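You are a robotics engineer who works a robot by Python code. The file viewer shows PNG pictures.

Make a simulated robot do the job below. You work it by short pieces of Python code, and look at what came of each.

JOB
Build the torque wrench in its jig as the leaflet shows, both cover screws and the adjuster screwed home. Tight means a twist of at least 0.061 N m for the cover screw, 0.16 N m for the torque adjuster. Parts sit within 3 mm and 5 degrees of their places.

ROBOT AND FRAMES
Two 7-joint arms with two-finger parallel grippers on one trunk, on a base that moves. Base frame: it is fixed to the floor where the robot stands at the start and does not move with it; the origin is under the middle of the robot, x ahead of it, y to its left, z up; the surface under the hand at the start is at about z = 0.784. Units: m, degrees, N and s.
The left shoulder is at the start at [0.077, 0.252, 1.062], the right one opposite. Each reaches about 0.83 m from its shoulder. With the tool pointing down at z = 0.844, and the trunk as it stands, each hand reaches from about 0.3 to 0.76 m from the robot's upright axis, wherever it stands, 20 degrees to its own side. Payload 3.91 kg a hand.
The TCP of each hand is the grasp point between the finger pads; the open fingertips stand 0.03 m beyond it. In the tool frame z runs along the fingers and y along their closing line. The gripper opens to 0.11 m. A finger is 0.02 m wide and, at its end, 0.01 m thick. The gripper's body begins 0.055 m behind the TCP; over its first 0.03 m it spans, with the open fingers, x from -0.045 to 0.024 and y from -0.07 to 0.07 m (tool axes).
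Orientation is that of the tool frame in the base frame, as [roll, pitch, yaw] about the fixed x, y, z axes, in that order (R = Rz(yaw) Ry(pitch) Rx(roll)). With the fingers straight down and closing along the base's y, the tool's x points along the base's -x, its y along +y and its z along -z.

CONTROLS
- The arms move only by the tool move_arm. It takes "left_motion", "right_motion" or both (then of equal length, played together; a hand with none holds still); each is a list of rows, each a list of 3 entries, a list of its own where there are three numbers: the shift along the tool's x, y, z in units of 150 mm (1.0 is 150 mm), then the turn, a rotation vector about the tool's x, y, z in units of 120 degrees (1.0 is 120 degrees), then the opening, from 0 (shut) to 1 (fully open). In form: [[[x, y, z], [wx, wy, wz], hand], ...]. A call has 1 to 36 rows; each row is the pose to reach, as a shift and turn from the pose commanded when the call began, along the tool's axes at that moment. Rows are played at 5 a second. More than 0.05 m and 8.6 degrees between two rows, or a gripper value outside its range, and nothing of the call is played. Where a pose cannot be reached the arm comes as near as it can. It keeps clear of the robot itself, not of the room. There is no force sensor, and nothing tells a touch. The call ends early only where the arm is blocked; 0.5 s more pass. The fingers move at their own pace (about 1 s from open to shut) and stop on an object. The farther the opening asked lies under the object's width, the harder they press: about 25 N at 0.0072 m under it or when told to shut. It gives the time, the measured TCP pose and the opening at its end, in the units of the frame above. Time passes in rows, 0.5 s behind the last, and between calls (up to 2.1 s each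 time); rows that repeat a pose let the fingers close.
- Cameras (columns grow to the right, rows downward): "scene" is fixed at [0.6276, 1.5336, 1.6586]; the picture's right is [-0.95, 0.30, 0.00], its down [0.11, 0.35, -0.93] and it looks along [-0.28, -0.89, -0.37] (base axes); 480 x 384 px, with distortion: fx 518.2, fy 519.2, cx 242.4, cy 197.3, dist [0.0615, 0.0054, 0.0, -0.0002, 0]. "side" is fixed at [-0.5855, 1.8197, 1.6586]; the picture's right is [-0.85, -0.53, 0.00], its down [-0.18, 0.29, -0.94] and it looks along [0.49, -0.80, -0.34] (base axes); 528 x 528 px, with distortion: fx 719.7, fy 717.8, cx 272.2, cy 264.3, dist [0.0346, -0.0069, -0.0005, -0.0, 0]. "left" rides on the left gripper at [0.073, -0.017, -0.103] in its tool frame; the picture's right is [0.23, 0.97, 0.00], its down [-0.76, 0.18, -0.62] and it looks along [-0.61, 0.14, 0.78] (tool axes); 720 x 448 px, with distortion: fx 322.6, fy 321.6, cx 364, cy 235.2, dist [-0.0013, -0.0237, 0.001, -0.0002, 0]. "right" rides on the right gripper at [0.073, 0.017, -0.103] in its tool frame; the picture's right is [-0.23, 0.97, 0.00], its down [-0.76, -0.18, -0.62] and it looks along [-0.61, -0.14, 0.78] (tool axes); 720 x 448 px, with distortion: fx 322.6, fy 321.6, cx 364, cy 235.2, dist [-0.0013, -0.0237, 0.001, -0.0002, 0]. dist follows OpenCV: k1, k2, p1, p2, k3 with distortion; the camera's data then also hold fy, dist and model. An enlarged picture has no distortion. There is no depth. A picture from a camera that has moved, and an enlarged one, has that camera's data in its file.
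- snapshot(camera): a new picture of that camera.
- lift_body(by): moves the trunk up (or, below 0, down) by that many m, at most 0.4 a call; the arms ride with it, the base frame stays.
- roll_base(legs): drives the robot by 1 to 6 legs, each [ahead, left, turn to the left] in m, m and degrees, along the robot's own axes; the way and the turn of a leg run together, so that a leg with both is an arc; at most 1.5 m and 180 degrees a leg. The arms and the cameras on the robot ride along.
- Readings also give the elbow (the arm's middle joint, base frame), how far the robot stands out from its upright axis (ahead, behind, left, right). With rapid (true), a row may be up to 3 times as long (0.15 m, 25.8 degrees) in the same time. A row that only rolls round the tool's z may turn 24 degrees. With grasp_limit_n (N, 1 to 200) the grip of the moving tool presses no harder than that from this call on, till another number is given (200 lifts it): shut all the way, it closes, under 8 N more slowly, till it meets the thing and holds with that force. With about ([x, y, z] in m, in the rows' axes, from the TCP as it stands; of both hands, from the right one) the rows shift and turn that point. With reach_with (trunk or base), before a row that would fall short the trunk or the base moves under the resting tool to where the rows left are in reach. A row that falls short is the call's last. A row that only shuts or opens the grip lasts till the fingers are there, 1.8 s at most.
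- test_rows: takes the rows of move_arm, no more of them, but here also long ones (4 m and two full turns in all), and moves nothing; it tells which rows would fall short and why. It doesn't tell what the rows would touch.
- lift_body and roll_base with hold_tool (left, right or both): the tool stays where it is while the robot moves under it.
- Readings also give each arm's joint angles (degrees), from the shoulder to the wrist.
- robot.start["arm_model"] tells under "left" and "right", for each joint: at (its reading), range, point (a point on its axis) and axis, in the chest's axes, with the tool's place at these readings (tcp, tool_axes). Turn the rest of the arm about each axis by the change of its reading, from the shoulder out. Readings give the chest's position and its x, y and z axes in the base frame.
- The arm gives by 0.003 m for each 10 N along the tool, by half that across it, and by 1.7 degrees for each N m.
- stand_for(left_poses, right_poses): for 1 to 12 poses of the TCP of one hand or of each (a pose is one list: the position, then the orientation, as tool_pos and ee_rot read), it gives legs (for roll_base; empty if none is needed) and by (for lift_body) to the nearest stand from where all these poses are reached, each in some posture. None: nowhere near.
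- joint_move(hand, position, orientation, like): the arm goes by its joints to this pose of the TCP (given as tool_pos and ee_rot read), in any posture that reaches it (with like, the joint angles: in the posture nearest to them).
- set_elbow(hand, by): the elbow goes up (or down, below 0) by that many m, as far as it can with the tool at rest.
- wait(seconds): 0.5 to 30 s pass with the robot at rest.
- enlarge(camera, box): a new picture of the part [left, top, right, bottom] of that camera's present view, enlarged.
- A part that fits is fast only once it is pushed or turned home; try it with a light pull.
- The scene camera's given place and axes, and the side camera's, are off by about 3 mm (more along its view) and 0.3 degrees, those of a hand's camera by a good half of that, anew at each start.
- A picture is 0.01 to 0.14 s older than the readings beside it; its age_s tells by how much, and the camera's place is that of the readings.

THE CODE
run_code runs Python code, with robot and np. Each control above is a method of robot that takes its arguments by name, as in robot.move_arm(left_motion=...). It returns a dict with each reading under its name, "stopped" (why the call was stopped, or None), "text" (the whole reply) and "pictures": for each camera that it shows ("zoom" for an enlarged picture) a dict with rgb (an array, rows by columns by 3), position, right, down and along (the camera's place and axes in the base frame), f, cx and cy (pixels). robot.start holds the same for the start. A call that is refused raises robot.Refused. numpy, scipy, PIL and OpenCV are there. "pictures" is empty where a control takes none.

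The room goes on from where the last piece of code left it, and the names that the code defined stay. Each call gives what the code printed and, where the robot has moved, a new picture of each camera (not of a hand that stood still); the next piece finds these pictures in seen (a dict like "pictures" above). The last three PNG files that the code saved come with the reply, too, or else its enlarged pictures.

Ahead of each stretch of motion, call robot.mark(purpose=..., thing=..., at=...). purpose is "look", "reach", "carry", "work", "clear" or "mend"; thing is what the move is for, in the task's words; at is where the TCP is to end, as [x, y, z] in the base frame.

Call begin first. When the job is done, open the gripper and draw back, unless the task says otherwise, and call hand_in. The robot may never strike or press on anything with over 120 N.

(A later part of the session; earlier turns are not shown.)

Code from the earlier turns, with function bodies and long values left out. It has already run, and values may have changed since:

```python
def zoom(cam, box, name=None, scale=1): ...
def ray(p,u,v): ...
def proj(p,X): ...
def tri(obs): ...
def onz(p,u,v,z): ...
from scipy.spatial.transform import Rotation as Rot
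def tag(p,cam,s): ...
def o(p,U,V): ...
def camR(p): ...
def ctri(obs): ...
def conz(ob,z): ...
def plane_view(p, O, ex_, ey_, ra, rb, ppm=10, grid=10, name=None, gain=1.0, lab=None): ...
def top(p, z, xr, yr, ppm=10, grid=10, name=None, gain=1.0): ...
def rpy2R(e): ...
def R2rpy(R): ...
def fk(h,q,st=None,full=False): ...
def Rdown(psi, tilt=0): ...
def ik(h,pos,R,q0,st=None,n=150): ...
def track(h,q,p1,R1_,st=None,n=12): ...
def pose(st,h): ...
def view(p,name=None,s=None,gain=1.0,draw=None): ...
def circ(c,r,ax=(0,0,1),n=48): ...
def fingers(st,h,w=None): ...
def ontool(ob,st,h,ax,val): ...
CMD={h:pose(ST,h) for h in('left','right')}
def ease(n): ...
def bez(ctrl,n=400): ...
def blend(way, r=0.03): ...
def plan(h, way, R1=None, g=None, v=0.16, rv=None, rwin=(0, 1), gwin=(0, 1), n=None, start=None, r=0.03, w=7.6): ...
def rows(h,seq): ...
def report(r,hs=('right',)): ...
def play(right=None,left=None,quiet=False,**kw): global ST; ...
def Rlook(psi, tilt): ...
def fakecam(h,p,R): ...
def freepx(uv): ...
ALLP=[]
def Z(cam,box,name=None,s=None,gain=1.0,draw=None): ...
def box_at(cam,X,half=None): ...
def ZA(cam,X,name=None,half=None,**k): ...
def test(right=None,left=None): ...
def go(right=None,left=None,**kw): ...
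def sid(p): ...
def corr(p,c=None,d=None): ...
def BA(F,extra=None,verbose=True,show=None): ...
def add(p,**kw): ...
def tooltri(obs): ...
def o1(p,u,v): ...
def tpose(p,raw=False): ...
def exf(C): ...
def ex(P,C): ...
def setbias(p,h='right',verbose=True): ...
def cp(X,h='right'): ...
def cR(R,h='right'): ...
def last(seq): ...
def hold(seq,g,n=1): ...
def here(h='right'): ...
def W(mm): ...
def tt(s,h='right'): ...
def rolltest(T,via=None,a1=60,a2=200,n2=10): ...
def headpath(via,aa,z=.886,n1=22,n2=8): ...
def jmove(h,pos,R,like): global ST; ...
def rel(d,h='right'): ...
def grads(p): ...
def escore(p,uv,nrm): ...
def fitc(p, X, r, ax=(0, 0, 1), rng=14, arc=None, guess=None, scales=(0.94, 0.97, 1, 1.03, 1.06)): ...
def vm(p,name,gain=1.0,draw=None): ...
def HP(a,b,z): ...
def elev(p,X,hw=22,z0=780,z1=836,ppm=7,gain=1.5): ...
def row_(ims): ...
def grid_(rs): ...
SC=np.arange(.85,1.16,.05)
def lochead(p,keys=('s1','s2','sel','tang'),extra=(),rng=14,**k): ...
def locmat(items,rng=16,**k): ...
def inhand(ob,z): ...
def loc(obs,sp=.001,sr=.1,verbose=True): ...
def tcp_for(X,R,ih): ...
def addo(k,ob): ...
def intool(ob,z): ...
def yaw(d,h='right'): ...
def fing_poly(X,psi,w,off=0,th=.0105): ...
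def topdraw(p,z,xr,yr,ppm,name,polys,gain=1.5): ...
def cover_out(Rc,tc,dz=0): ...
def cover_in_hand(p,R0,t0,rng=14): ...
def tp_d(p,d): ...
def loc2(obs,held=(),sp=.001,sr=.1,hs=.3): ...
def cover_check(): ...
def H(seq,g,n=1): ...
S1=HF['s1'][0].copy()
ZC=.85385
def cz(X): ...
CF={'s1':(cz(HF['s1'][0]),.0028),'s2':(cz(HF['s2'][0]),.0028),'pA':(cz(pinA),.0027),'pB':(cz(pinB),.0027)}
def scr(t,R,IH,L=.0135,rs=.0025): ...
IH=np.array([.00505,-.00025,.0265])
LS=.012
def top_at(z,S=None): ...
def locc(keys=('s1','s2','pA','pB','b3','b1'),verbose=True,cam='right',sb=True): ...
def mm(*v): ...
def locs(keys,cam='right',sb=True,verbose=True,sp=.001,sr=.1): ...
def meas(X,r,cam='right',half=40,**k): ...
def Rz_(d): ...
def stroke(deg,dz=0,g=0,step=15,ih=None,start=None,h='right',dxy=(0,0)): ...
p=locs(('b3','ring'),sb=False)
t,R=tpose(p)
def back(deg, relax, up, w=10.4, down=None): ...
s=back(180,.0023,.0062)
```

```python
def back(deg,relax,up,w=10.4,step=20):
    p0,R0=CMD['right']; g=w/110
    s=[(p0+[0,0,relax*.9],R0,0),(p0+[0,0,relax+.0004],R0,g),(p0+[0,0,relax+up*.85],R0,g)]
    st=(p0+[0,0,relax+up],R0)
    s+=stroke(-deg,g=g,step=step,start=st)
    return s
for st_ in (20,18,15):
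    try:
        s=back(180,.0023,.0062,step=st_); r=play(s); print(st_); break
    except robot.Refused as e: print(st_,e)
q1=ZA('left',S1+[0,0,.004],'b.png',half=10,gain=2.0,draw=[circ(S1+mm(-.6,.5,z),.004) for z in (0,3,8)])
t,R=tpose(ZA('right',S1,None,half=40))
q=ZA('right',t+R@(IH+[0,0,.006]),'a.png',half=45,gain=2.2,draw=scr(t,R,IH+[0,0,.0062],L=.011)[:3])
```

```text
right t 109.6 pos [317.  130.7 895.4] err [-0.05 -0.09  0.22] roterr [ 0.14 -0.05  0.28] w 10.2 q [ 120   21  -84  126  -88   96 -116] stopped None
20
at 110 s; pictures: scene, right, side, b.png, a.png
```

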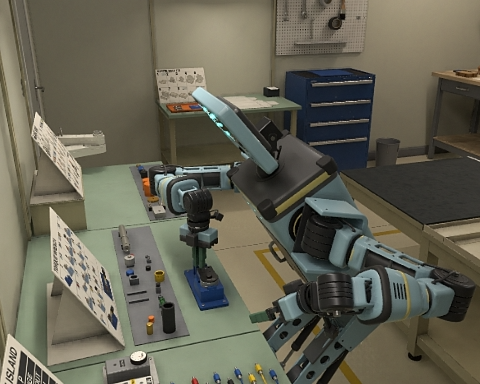

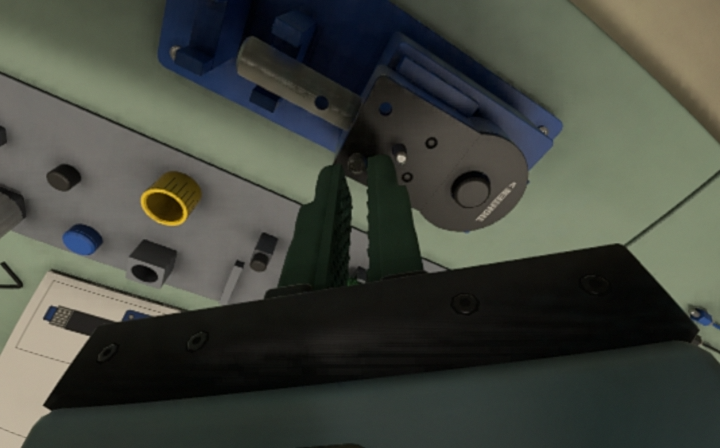

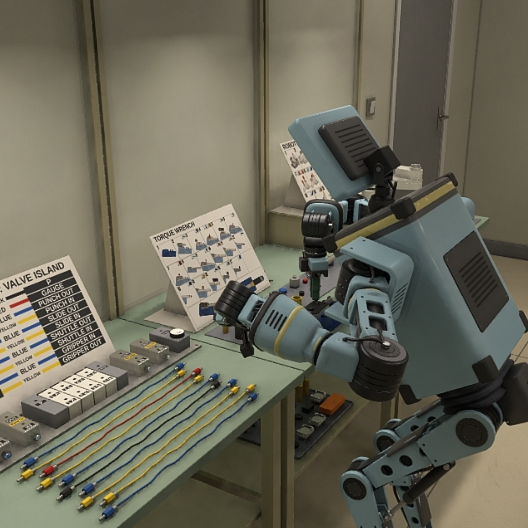

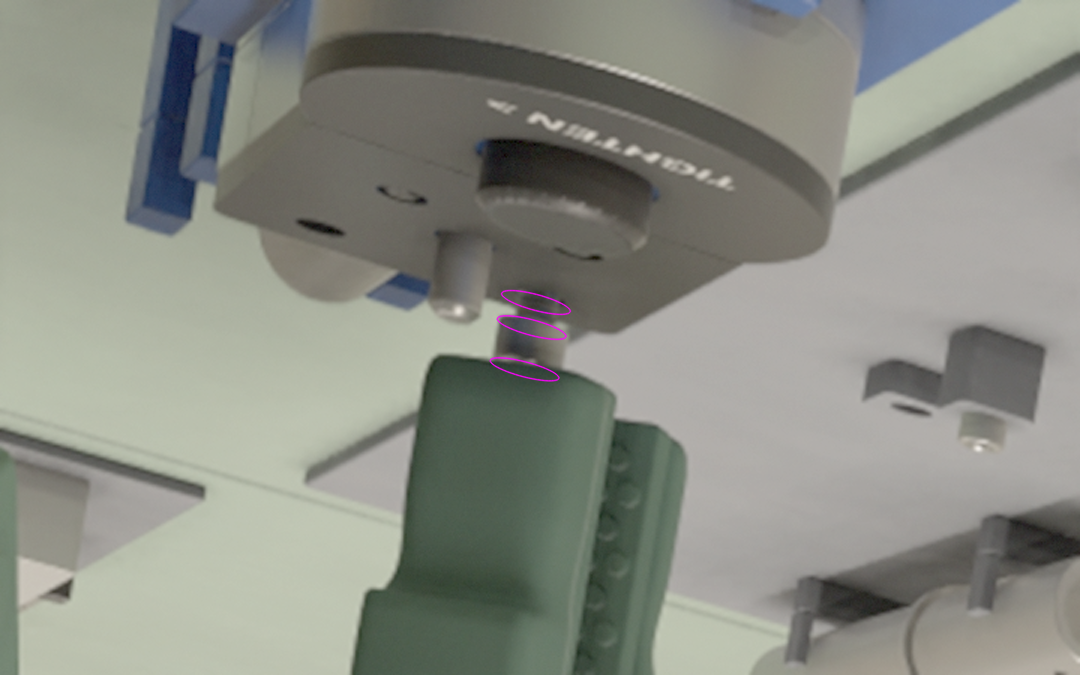

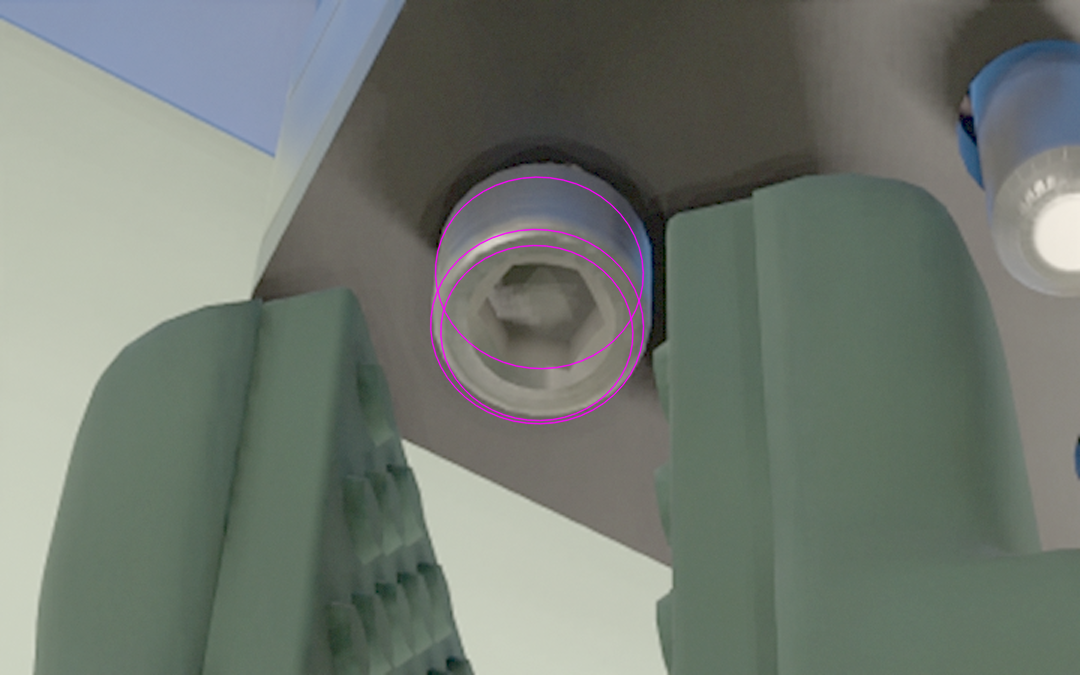

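```python
def fwd(deg,down,press,adv,w=10.4,step=20,dxy=(0,0)):
    p0,R0=CMD['right']; g=w/110; d=np.array([dxy[0],dxy[1],0])
    s=[(p0+d+[0,0,-down*.5],R0,g),(p0+d+[0,0,-down],R0,g),(p0+d+[0,0,-down],R0,g),(p0+d+[0,0,-down],R0,0)]
    st=(p0+d+[0,0,-down-press],R0)
    s+=stroke(deg,dz=-adv,step=step,start=st)
    return s
def scrpics(S,gap):
    q1=ZA('left',S+[0,0,.004],'b.png',half=10,gain=2.0,draw=[circ(S+mm(0,0,z),.004) for z in (0,gap,gap+5)])
    t,R=tpose(ZA('right',S,None,half=40))
    q=ZA('right',t+R@(IH),'a.png',half=35,gain=1.8)
    return q
s=fwd(180,.0064,.0014,.0004)
r=play(s)
q=scrpics(S1+mm(-.4,.4,0),2.4)
```

```text
right t 113.2 pos [310.6 124.4 889.9] err [0.76 0.71 2.86] roterr [0.01 0.1  0.18] w 6.3 q [120  22 -85 128 -89  95  64] stopped None
at 113 s; pictures: scene, right, side, b.png, a.png
```

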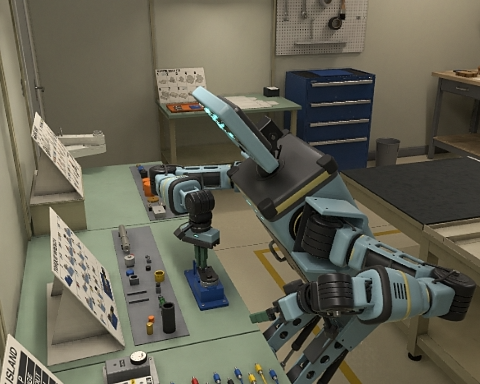

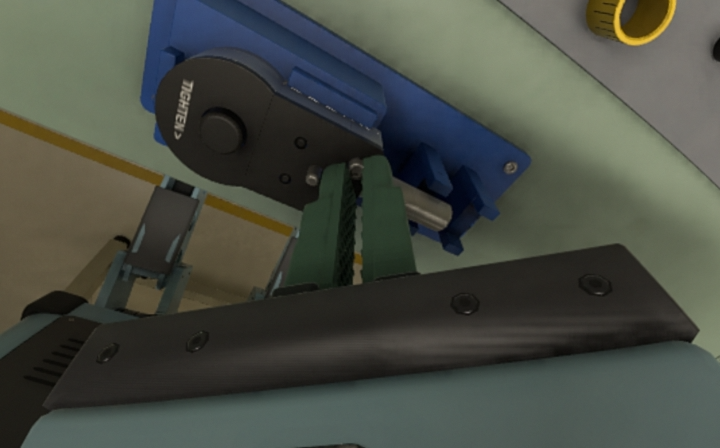

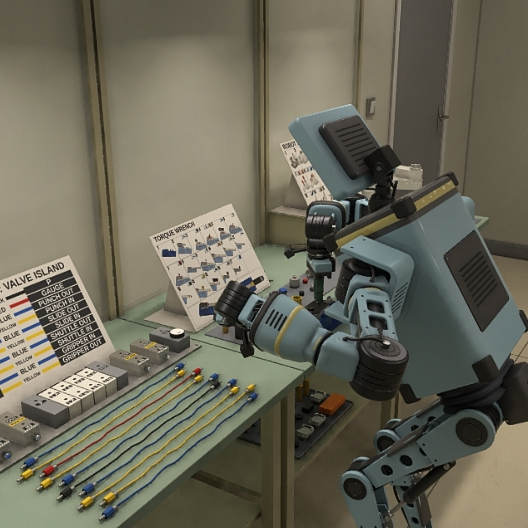

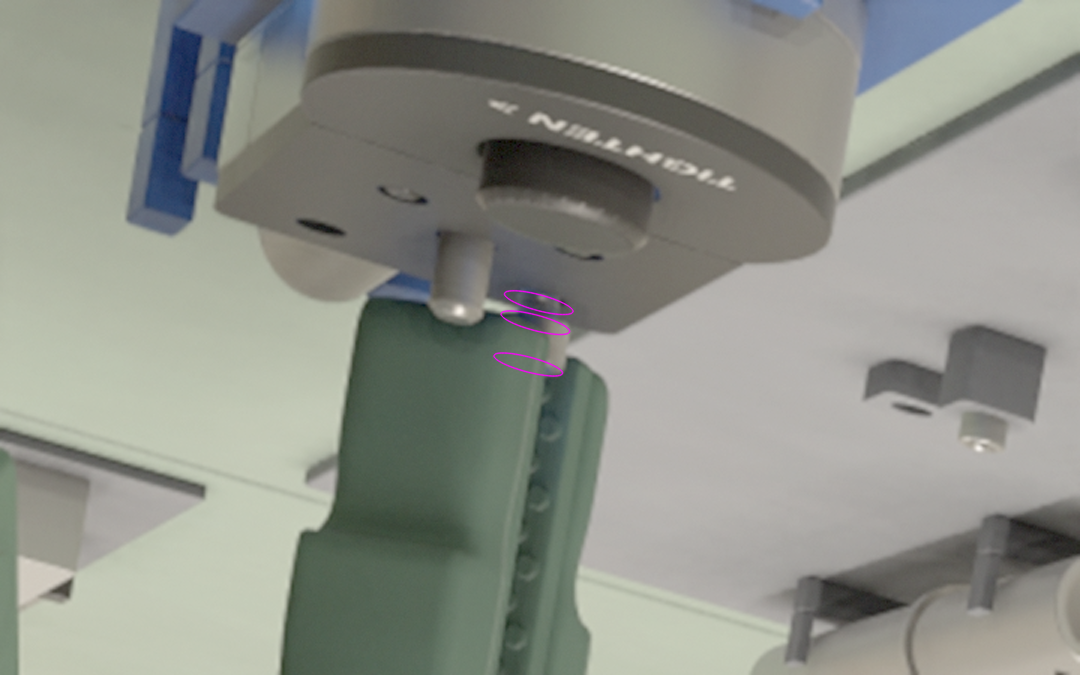

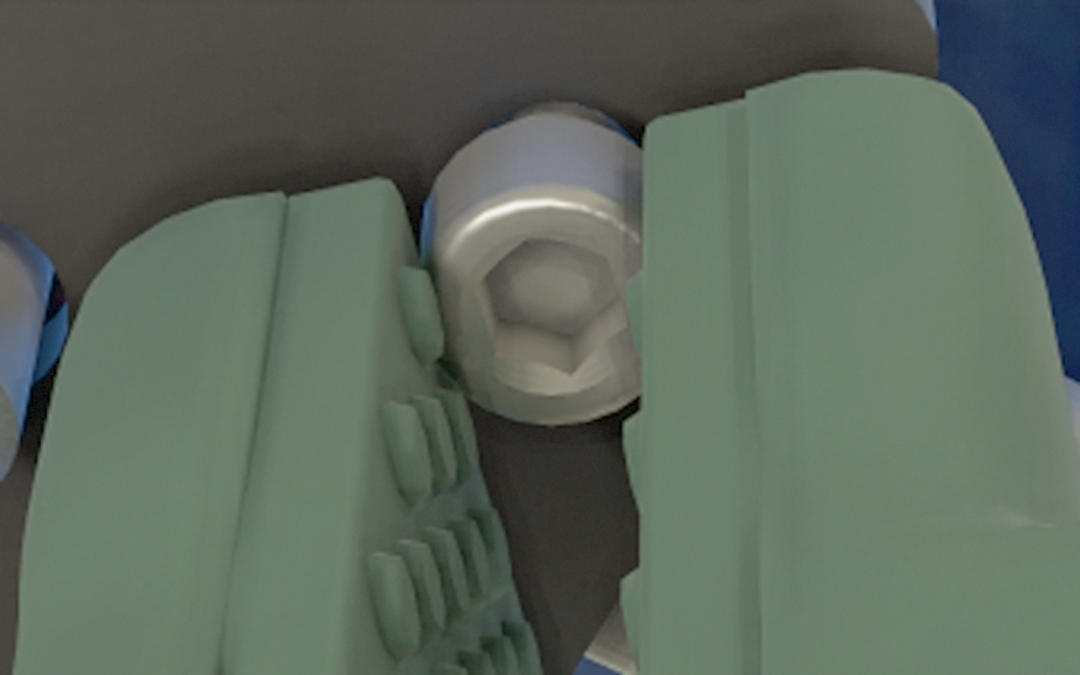

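```python
q2=ZA('scene',S1+[0,0,.004],None,half=8)
from PIL import Image
sc=[a for a in ALLP if a['cam']=='scene'][-2:]
lf=[a for a in ALLP if a['cam']=='left'][-3:]
def crop(p,X,hw=70,hh=70,k=4,gain=2):
    uv=proj(corr(p),X); uv=np.array(uv).ravel()
    u,v=int(round(uv[0])),int(round(uv[1]))
    im=np.clip(p['rgb'].astype(float)*gain,0,255).astype(np.uint8)
    im=Image.fromarray(im).crop((u-hw,v-hh,u+hw,v+hh)).resize((2*hw*k,2*hh*k),Image.BICUBIC)
    return np.array(im)
print([a['rgb'].shape for a in sc+lf])
A_=np.hstack([crop(a,S1+[0,0,.004],35,40,7) for a in sc]); Image.fromarray(A_).save('a.png')
B_=np.hstack([crop(a,S1+[0,0,.004],35,45,6) for a in lf]); Image.fromarray(B_).save('b.png')
```

```text
[(384, 480, 3), (384, 480, 3), (450, 720, 3), (450, 720, 3), (450, 720, 3)]
at 113 s; pictures: a.png, b.png
```

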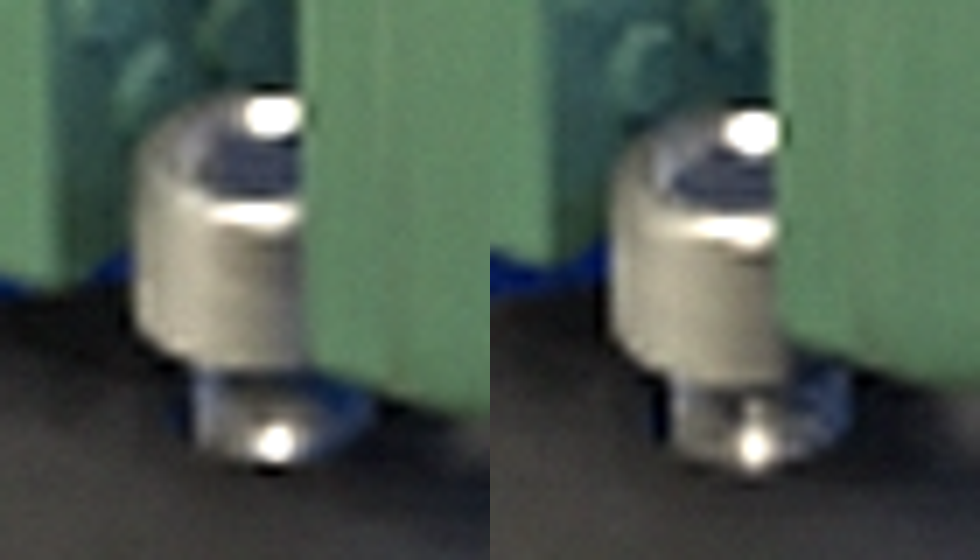

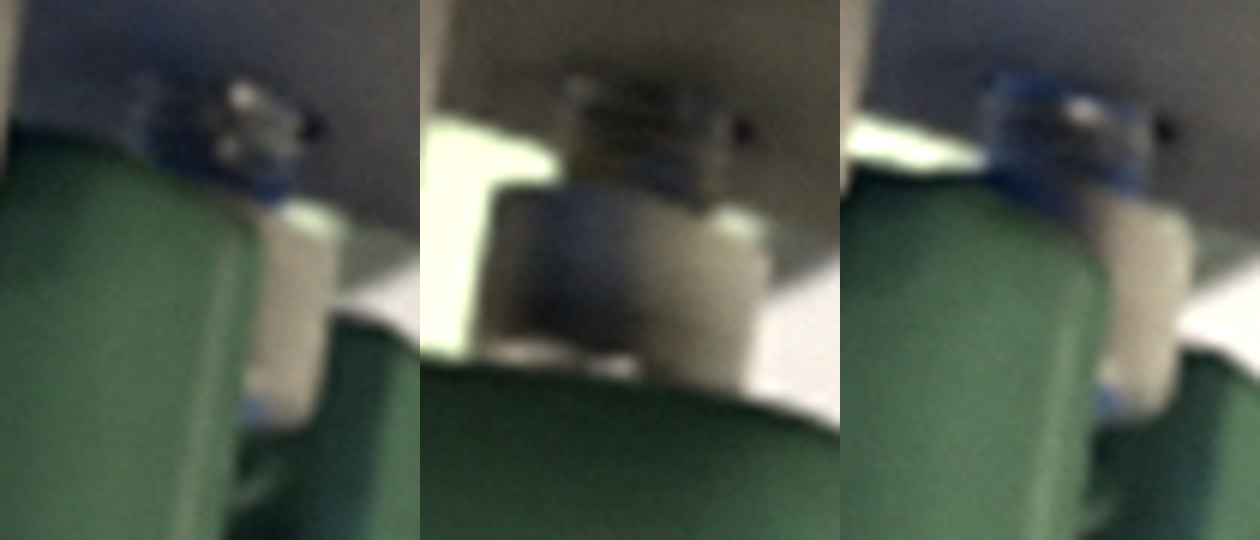

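```python
def back2(deg,zrel,zup,w=10.4,step=20,dxy=(0,0)):
    p0,R0=CMD['right']; g=w/110
    def at(z): return np.array([p0[0],p0[1],z])
    s=[(at(zrel),R0,0)] if abs(zrel-p0[2])>.0008 else []
    s+=[(at(zrel),R0,g),(at(zrel+(zup-zrel)*.85),R0,g)]
    s+=stroke(-deg,g=g,step=step,start=(at(zup),R0),dxy=dxy)
    return s
def fwd2(deg,zg,adv,w=10.4,step=20,dxy=(0,0),press=0):
    p0,R0=CMD['right']; g=w/110
    def at(z): return np.array([p0[0]+dxy[0],p0[1]+dxy[1],z])
    s=[(at(p0[2]+(zg-p0[2])*f),R0,g) for f in (.45,.85,1,1,1)]+[(at(zg),R0,0)]
    s+=stroke(deg,dz=-adv,step=step,start=(at(zg-press),R0))
    return s
s=back2(180,.8893,.8948)
r=play(s)
def hov(S,gap,up=.007):
    q1=ZA('left',S+[0,0,.004],'b.png',half=10,gain=2.0,draw=[circ(S+mm(0,0,z),.004) for z in (0,gap,gap+5)])
    t,R=tpose(ZA('right',S,None,half=40))
    ztop=ZC+(gap+5)/1000
    zt=t[2]-ztop
    Xs=t+R@np.array([IH[0],IH[1],zt])
    q=ZA('right',Xs,'a.png',half=35,gain=1.8,draw=[circ(Xs,.0036)])
    ob=fitc(q,Xs,.0036,scales=SC)
    print('screw in tool',np.round(inhand(ob,ztop)*1000,2))
    return q
q=hov(S1+mm(-.4,.4,0),2.4)
```

```text
right t 116.4 pos [317.1 131.1 896.3] err [0.05 0.31 1.56] roterr [-0.21 -0.1  -0.12] w 10.4 q [ 119   20  -82  126  -89   98 -116] stopped None
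screw in tool [ 5.91 -0.61 34.28]
at 116 s; pictures: scene, right, side, b.png, a.png
```

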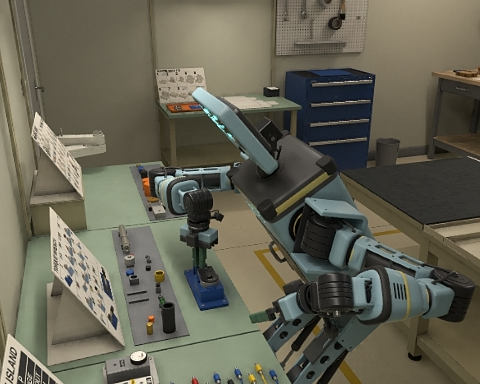

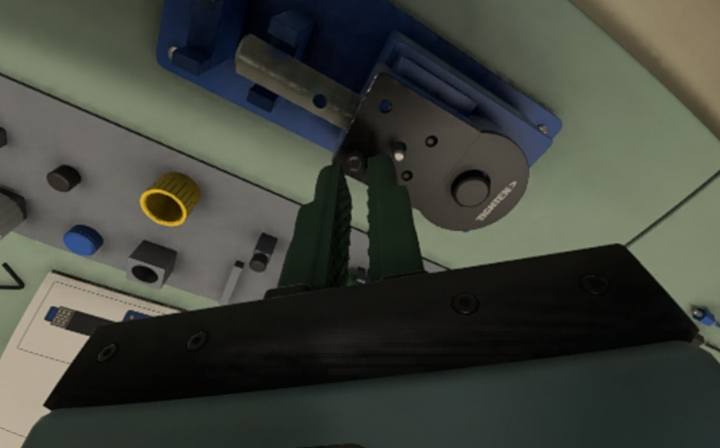

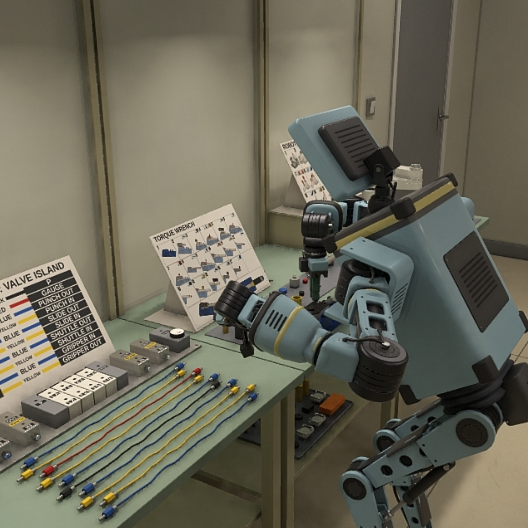

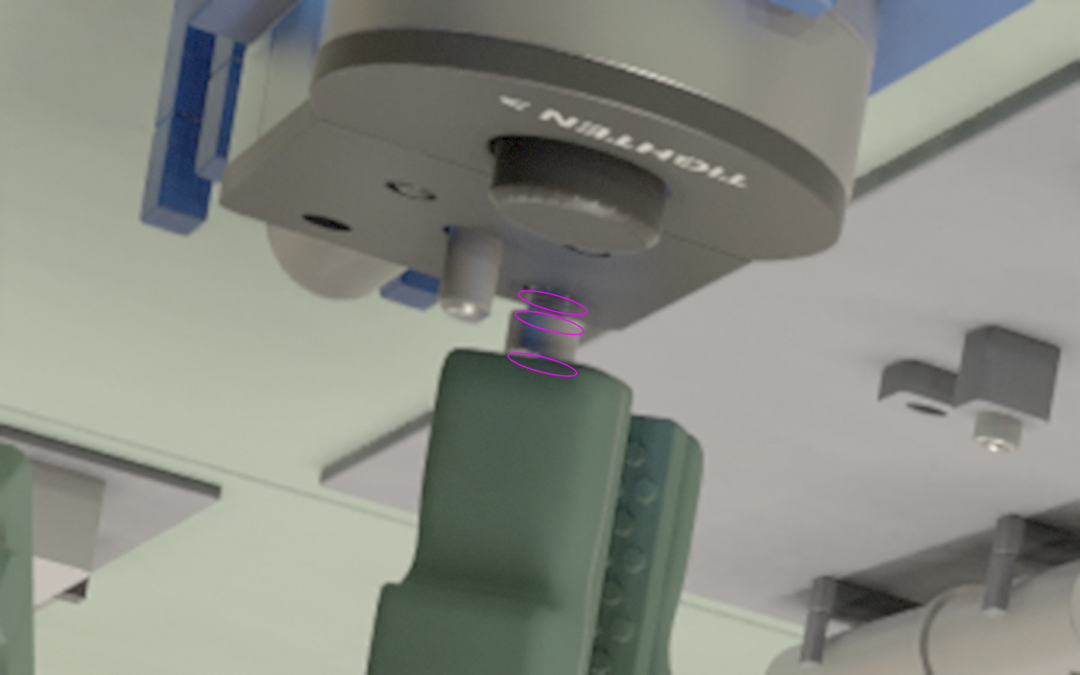

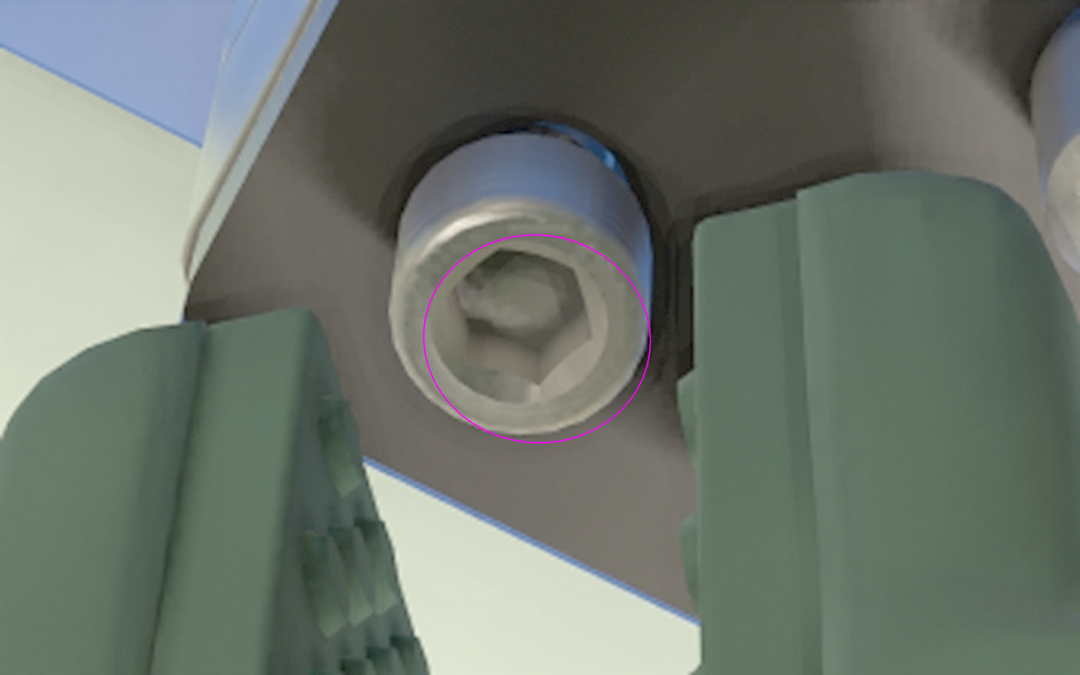

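```python
s=fwd2(180,.8868,.0004,dxy=(-.00025,-.00065),press=.0003)
r=play(s)
q=scrpics(S1+mm(-.4,.4,0),2.0)
```

```text
right t 120.3 pos [310.2 122.2 886.7] err [ 0.61 -0.84  0.54] roterr [ 0.07 -0.12  0.08] w 7.1 q [118  22 -84 128 -90  96  65] stopped None
at 120 s; pictures: scene, right, side, b.png, a.png
```

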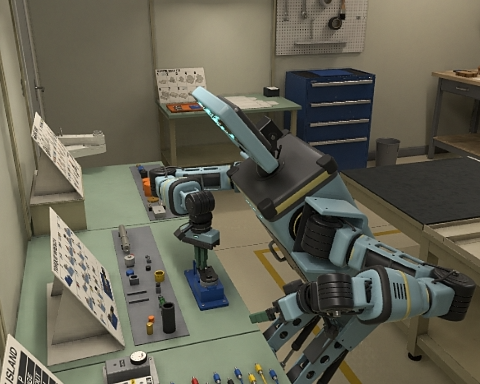

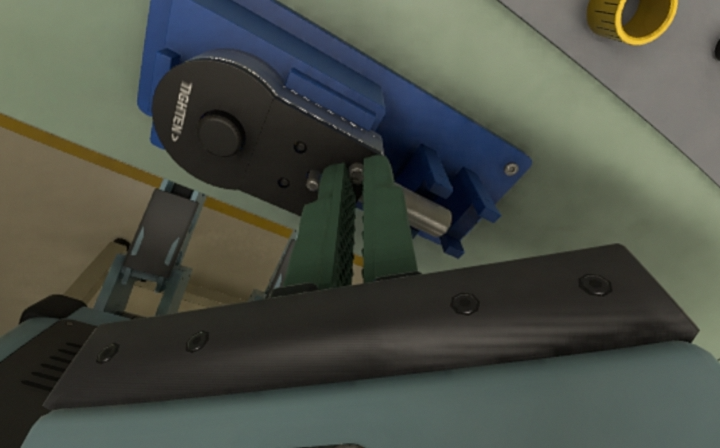

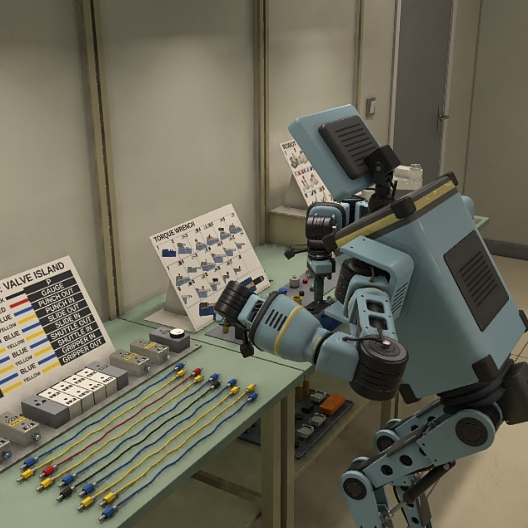

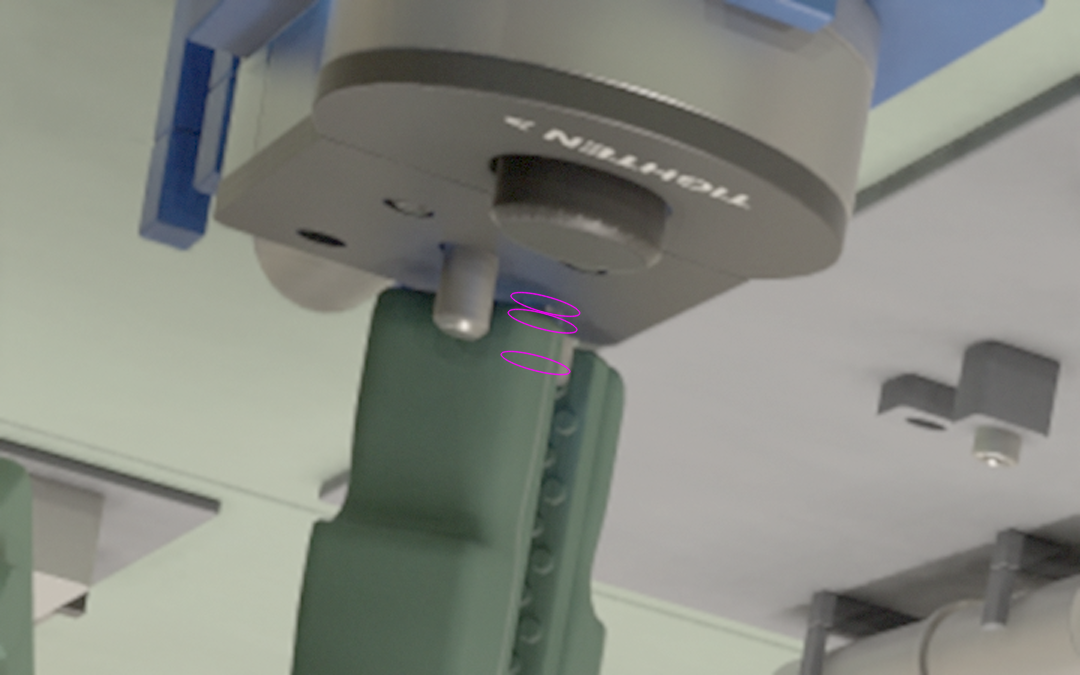

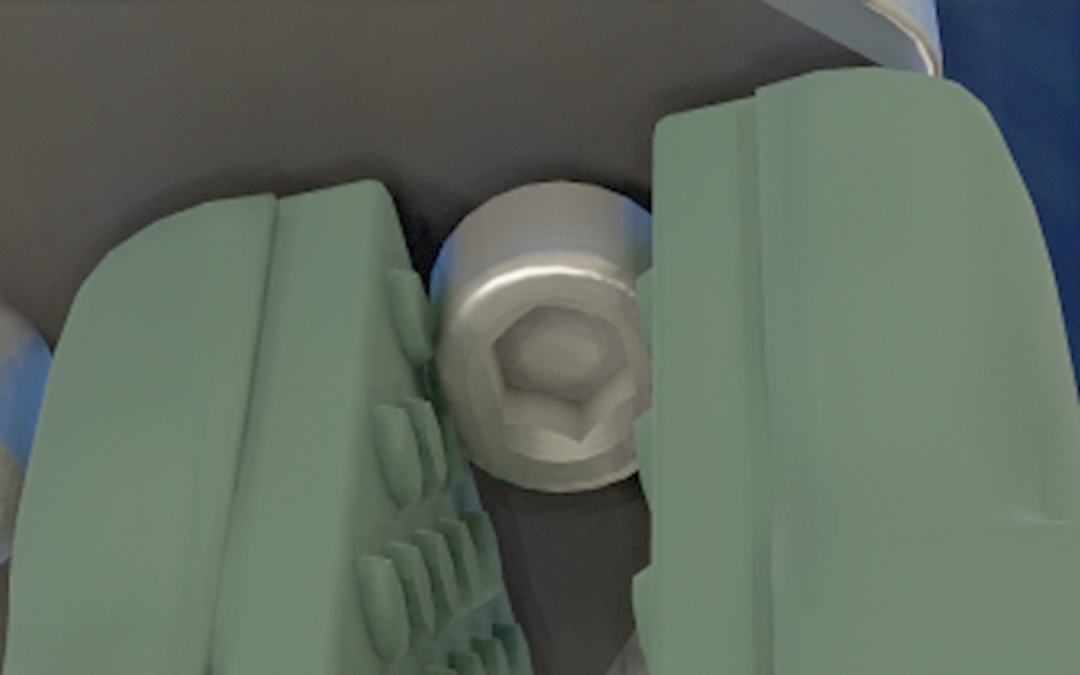

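```python
q2=ZA('scene',S1+[0,0,.004],None,half=8)
sc=[a for a in ALLP if a['cam']=='scene'][-3:]
A_=np.hstack([crop(a,S1+[0,0,.004],30,40,7) for a in sc]); Image.fromarray(A_).save('a.png')
view(q2,'c.png',gain=2,draw=[circ(S1+mm(-.7,0,z),.004) for z in (0,2,7)])
```

```text
at 120 s; pictures: a.png, c.png
```

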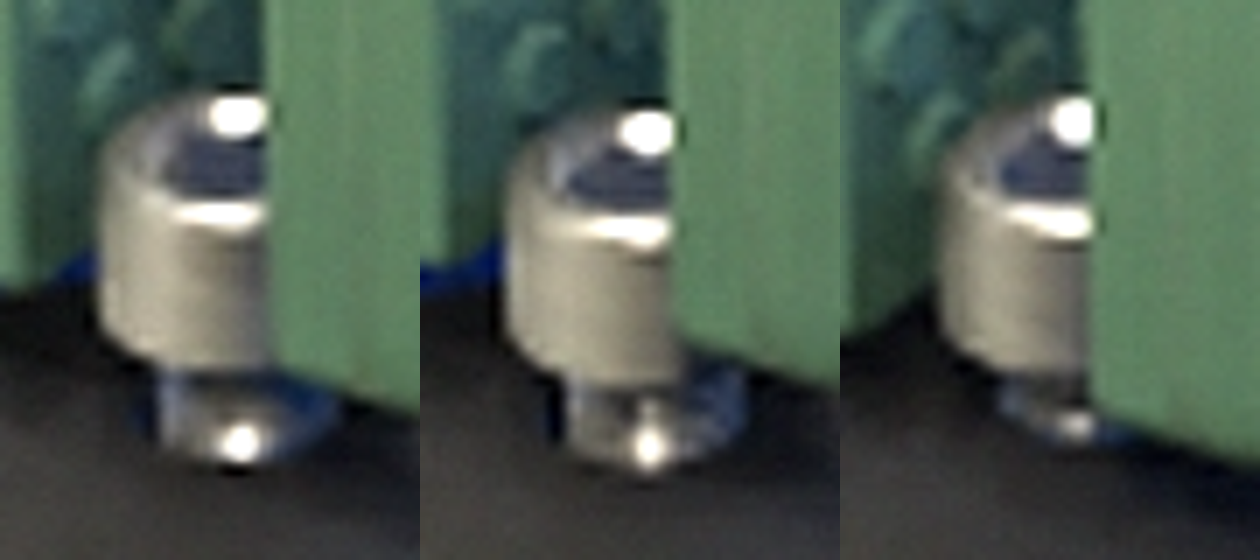

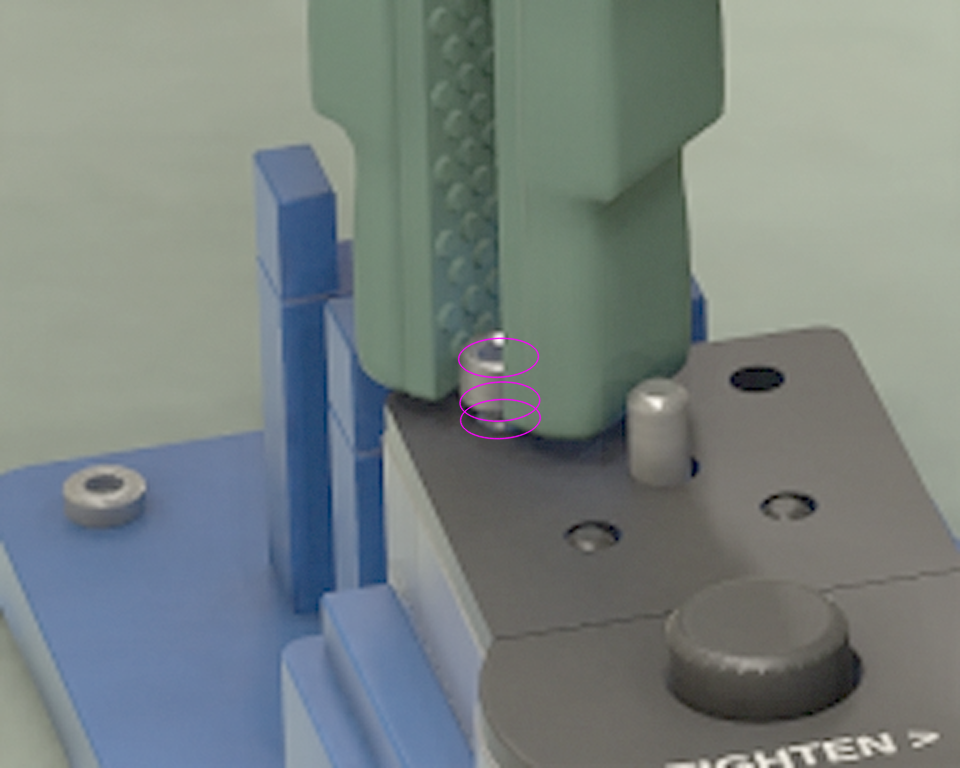

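```python
def hexpic(q,Xs,k=1,gain=1.6):
    # straightened top view of the screw head in the tool's axes
    t,R=tpose(q); n=260; ppm=22
    a=(np.arange(n)-n/2)/ppm/1000
    U,V=np.meshgrid(a,a)
    pts=Xs[None,None,:]+U[...,None]*R[:,1]-V[...,None]*R[:,0]
    uv=np.array(proj(corr(q),pts.reshape(-1,3))).reshape(n,n,2).astype(np.float32)
    import cv2
    im=cv2.remap(q['rgb'],uv[...,0],uv[...,1],cv2.INTER_CUBIC).astype(float)
    im=np.clip(im/np.percentile(im,97)*230,0,255).astype(np.uint8)
    return im
def seescrew(ztop,ztool=None):
    t,R=tpose(ZA('right',CMD['right'][0]+[0,0,-.03],None,half=40))
    zt=(CMD['right'][0][2]-ztop) if ztool is None else ztool
    Xs=t+R@np.array([IH[0],IH[1],zt])
    q=ZA('right',Xs,None,half=35)
    ob=fitc(q,Xs,.0036,scales=(.94,.97,1,1.03,1.06),rng=24)
    ih=intool(ob,zt)
    t,R=tpose(q)
    return q,ih,hexpic(q,t+R@ih)
HEX=[]
def cycle(gap,zg,deg=180,adv=.0004,press=.0003,gain=.6,zrel=None,zup=.8945):
    ztop=ZC+(gap+5)/1000
    r=play(back2(deg,CMD['right'][0][2] if zrel is None else zrel,zup))
    q,ih,im=seescrew(ztop); HEX.append(im)
    e=ih-np.array([IH[0],-.0001,0]); e[2]=0
    d=CMD['right'][1]@e
    print('hover: screw in tool',np.round(ih*1000,2),'corr',np.round(d[:2]*1000*gain,2))
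    if np.linalg.norm(e)>.0022:
        view(q,'a.png',gain=1.8); print('too far, look'); return
    r=play(fwd2(deg,zg,adv,dxy=d[:2]*gain,press=press))
    q,ih,im=seescrew(ztop-adv); HEX.append(im)
    print('end: screw in tool',np.round(ih*1000,2),'axis',np.round((CMD['right'][0]+CMD['right'][1]@IH)*1000,2))
    view(q,'a.png',gain=1.8)
    Image.fromarray(np.hstack(HEX[-4:])).save('b.png')
    q2=ZA('scene',S1+[0,0,.004],None,half=8)
    sc=[a for a in ALLP if a['cam']=='scene'][-3:]
    Image.fromarray(np.hstack([crop(a,SS+[0,0,.004],30,40,7) for a in sc])).save('c.png')
SS=S1
cycle(2.1,.8864)
```

```text
right t 123.1 pos [317.6 129.7 895.3] err [ 0.8  -0.44  0.86] roterr [-0.21 -0.1   0.28] w 11.1 q [ 118   20  -82  126  -89   98 -116] stopped None
hover: screw in tool [ 5.26  0.67 33.49] corr [-0.4   0.26]
right t 127.0 pos [308.7 123.9 886.7] err [-0.49  0.59  0.94] roterr [-0.21  0.04 -0.32] w 6.8 q [116  21 -82 128 -91  99  65] stopped None
end: screw in tool [ 5.68 -0.07 25.21] axis [312.82 126.59 859.23]
at 127 s; pictures: scene, side, a.png, b.png, c.png
```

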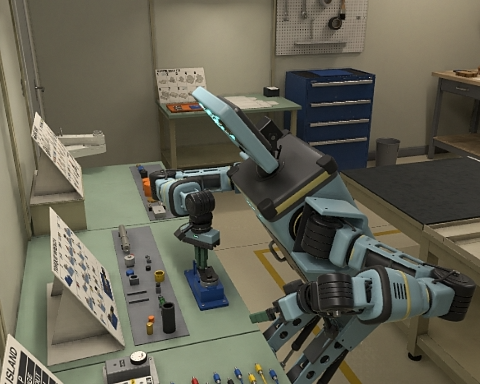

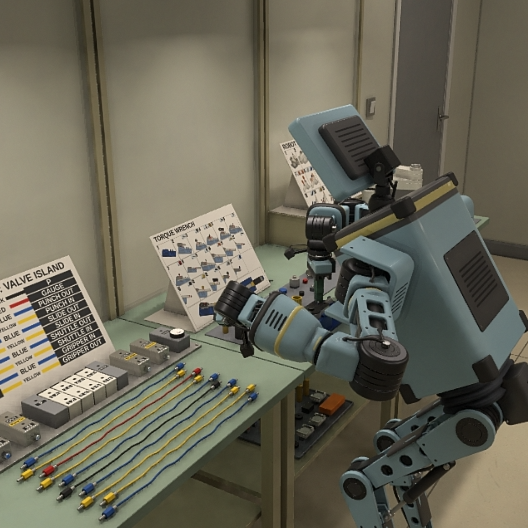

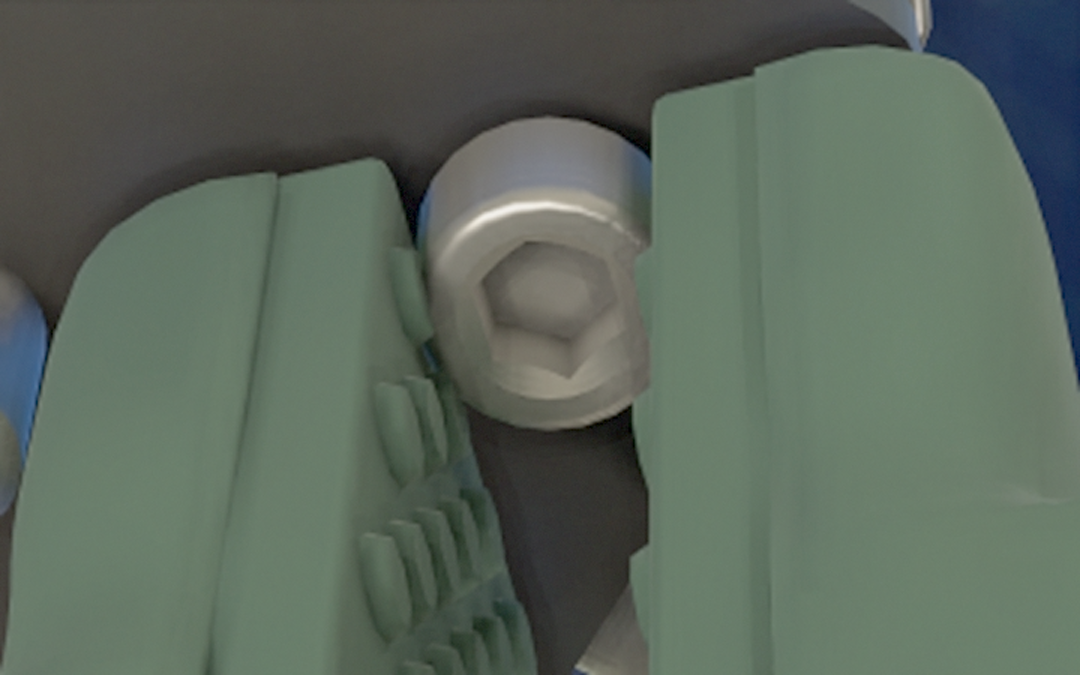

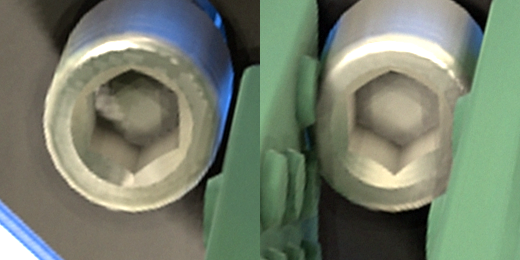

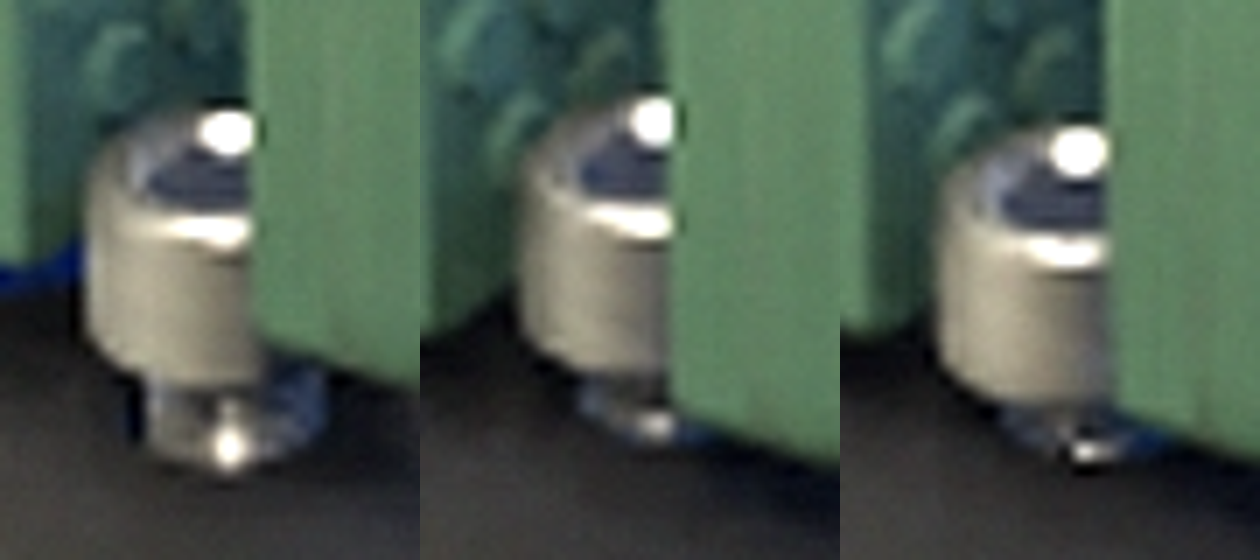

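```python
cycle(1.8,.8855,adv=.0004,press=.0002,zup=.894)
```

```text
right t 129.8 pos [315.9 130.7 894.3] err [-0.5   0.3   0.36] roterr [ 0.   -0.04  0.38] w 10.9 q [ 116   20  -80  126  -90  100 -116] stopped None
hover: screw in tool [ 4.71  0.21 33.29] corr [0.03 0.27]
right t 133.6 pos [308.8 123.2 885.1] err [-0.42 -0.38  0.14] roterr [-0.06  0.17 -0.12] w 6.8 q [118  22 -84 128 -90  96  65] stopped None
end: screw in tool [ 4.69 -0.13 24.71] axis [312.85 126.86 858.43]
at 134 s; pictures: scene, side, a.png, b.png, c.png
```

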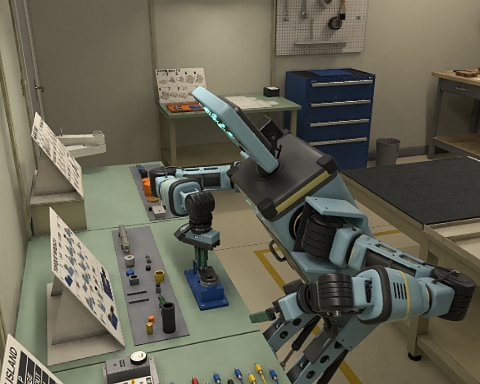

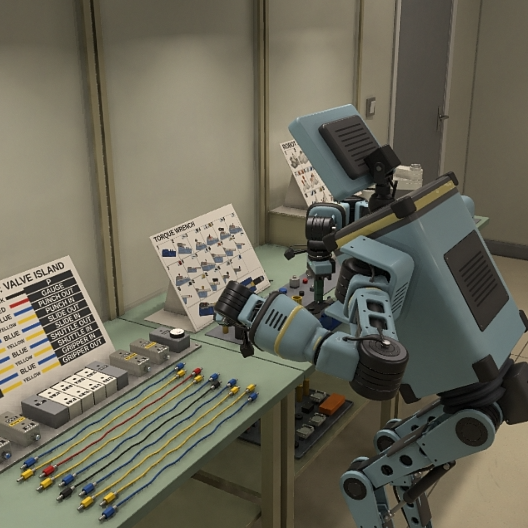

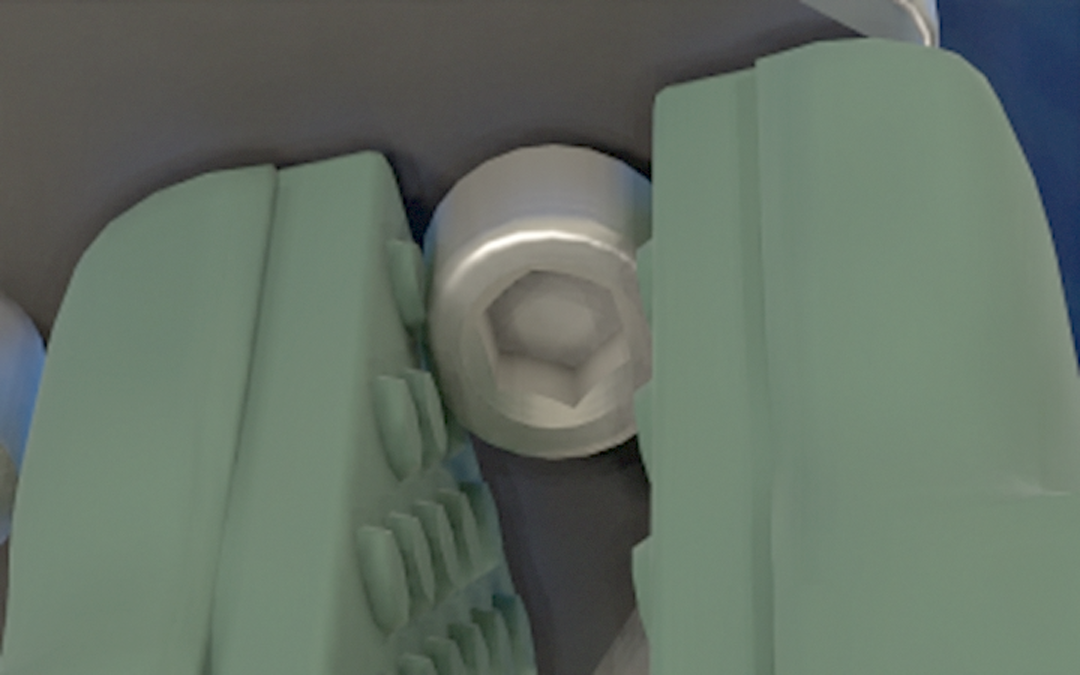

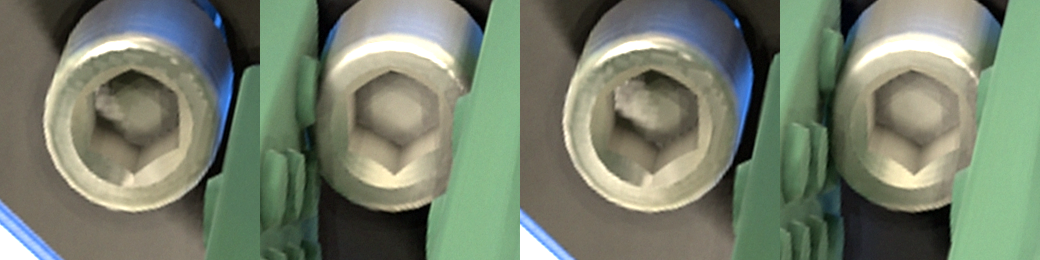

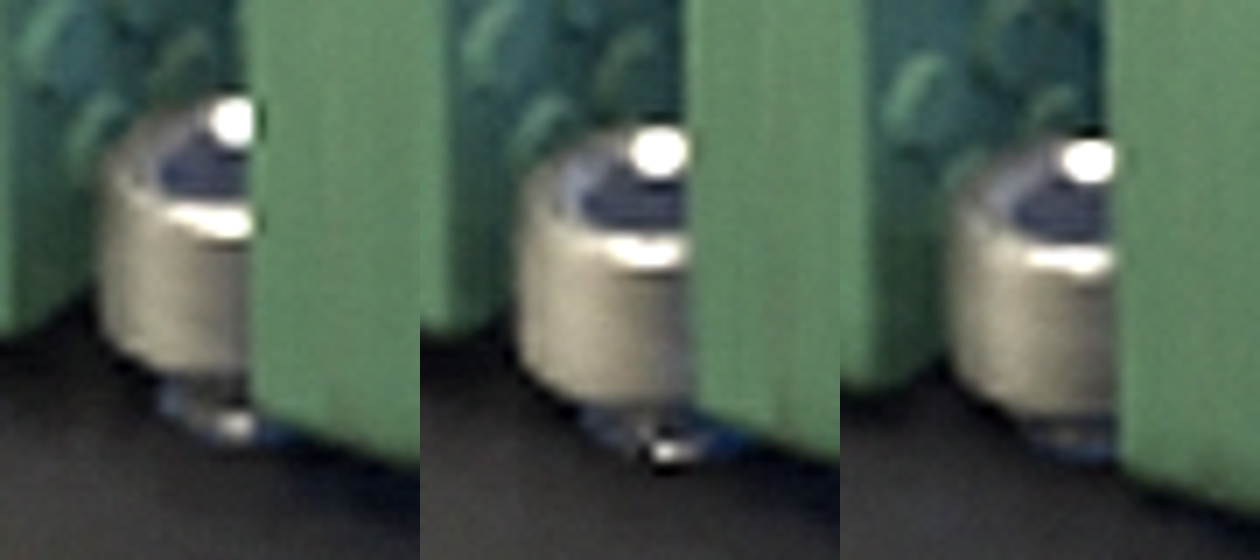

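```python
cycle(1.7,.8857,adv=.0004,press=.0001,zup=.894)
cycle(1.3,.8857,adv=.0004,press=.0001,zup=.894)
```

```text
right t 136.5 pos [315.8 130.8 894.1] err [-0.62  0.12  0.16] roterr [-0.21  0.04  0.18] w 10.8 q [ 118   20  -82  126  -89   99 -116] stopped None
hover: screw in tool [ 5.3   0.15 33.39] corr [-0.21  0.01]
right t 140.3 pos [309.1 123.9 884.6] err [ 0.09  0.31 -0.66] roterr [ 0.   -0.04  0.08] w 6.7 q [116  22 -82 128 -91  98  65] stopped None
end: screw in tool [ 5.06 -0.08 25.11] axis [312.64 126.87 858.73]
right t 143.1 pos [317.7 131.2 893.3] err [ 1.49  0.51 -0.64] roterr [ 0.08  0.02 -0.02] w 10.9 q [ 116   20  -81  126  -90  100 -116] stopped None
hover: screw in tool [ 6.11  0.83 33.79] corr [-0.85 -0.01]
right t 146.9 pos [309.9 123.5 886. ] err [ 1.74 -0.08  0.74] roterr [-0.02 -0.47 -0.22] w 6.9 q [118  22 -84 129 -90  96  65] stopped None
end: screw in tool [ 3.98 -0.06 25.51] axis [311.8  126.86 858.73]
at 147 s; pictures: scene, side, a.png, b.png, c.png
```

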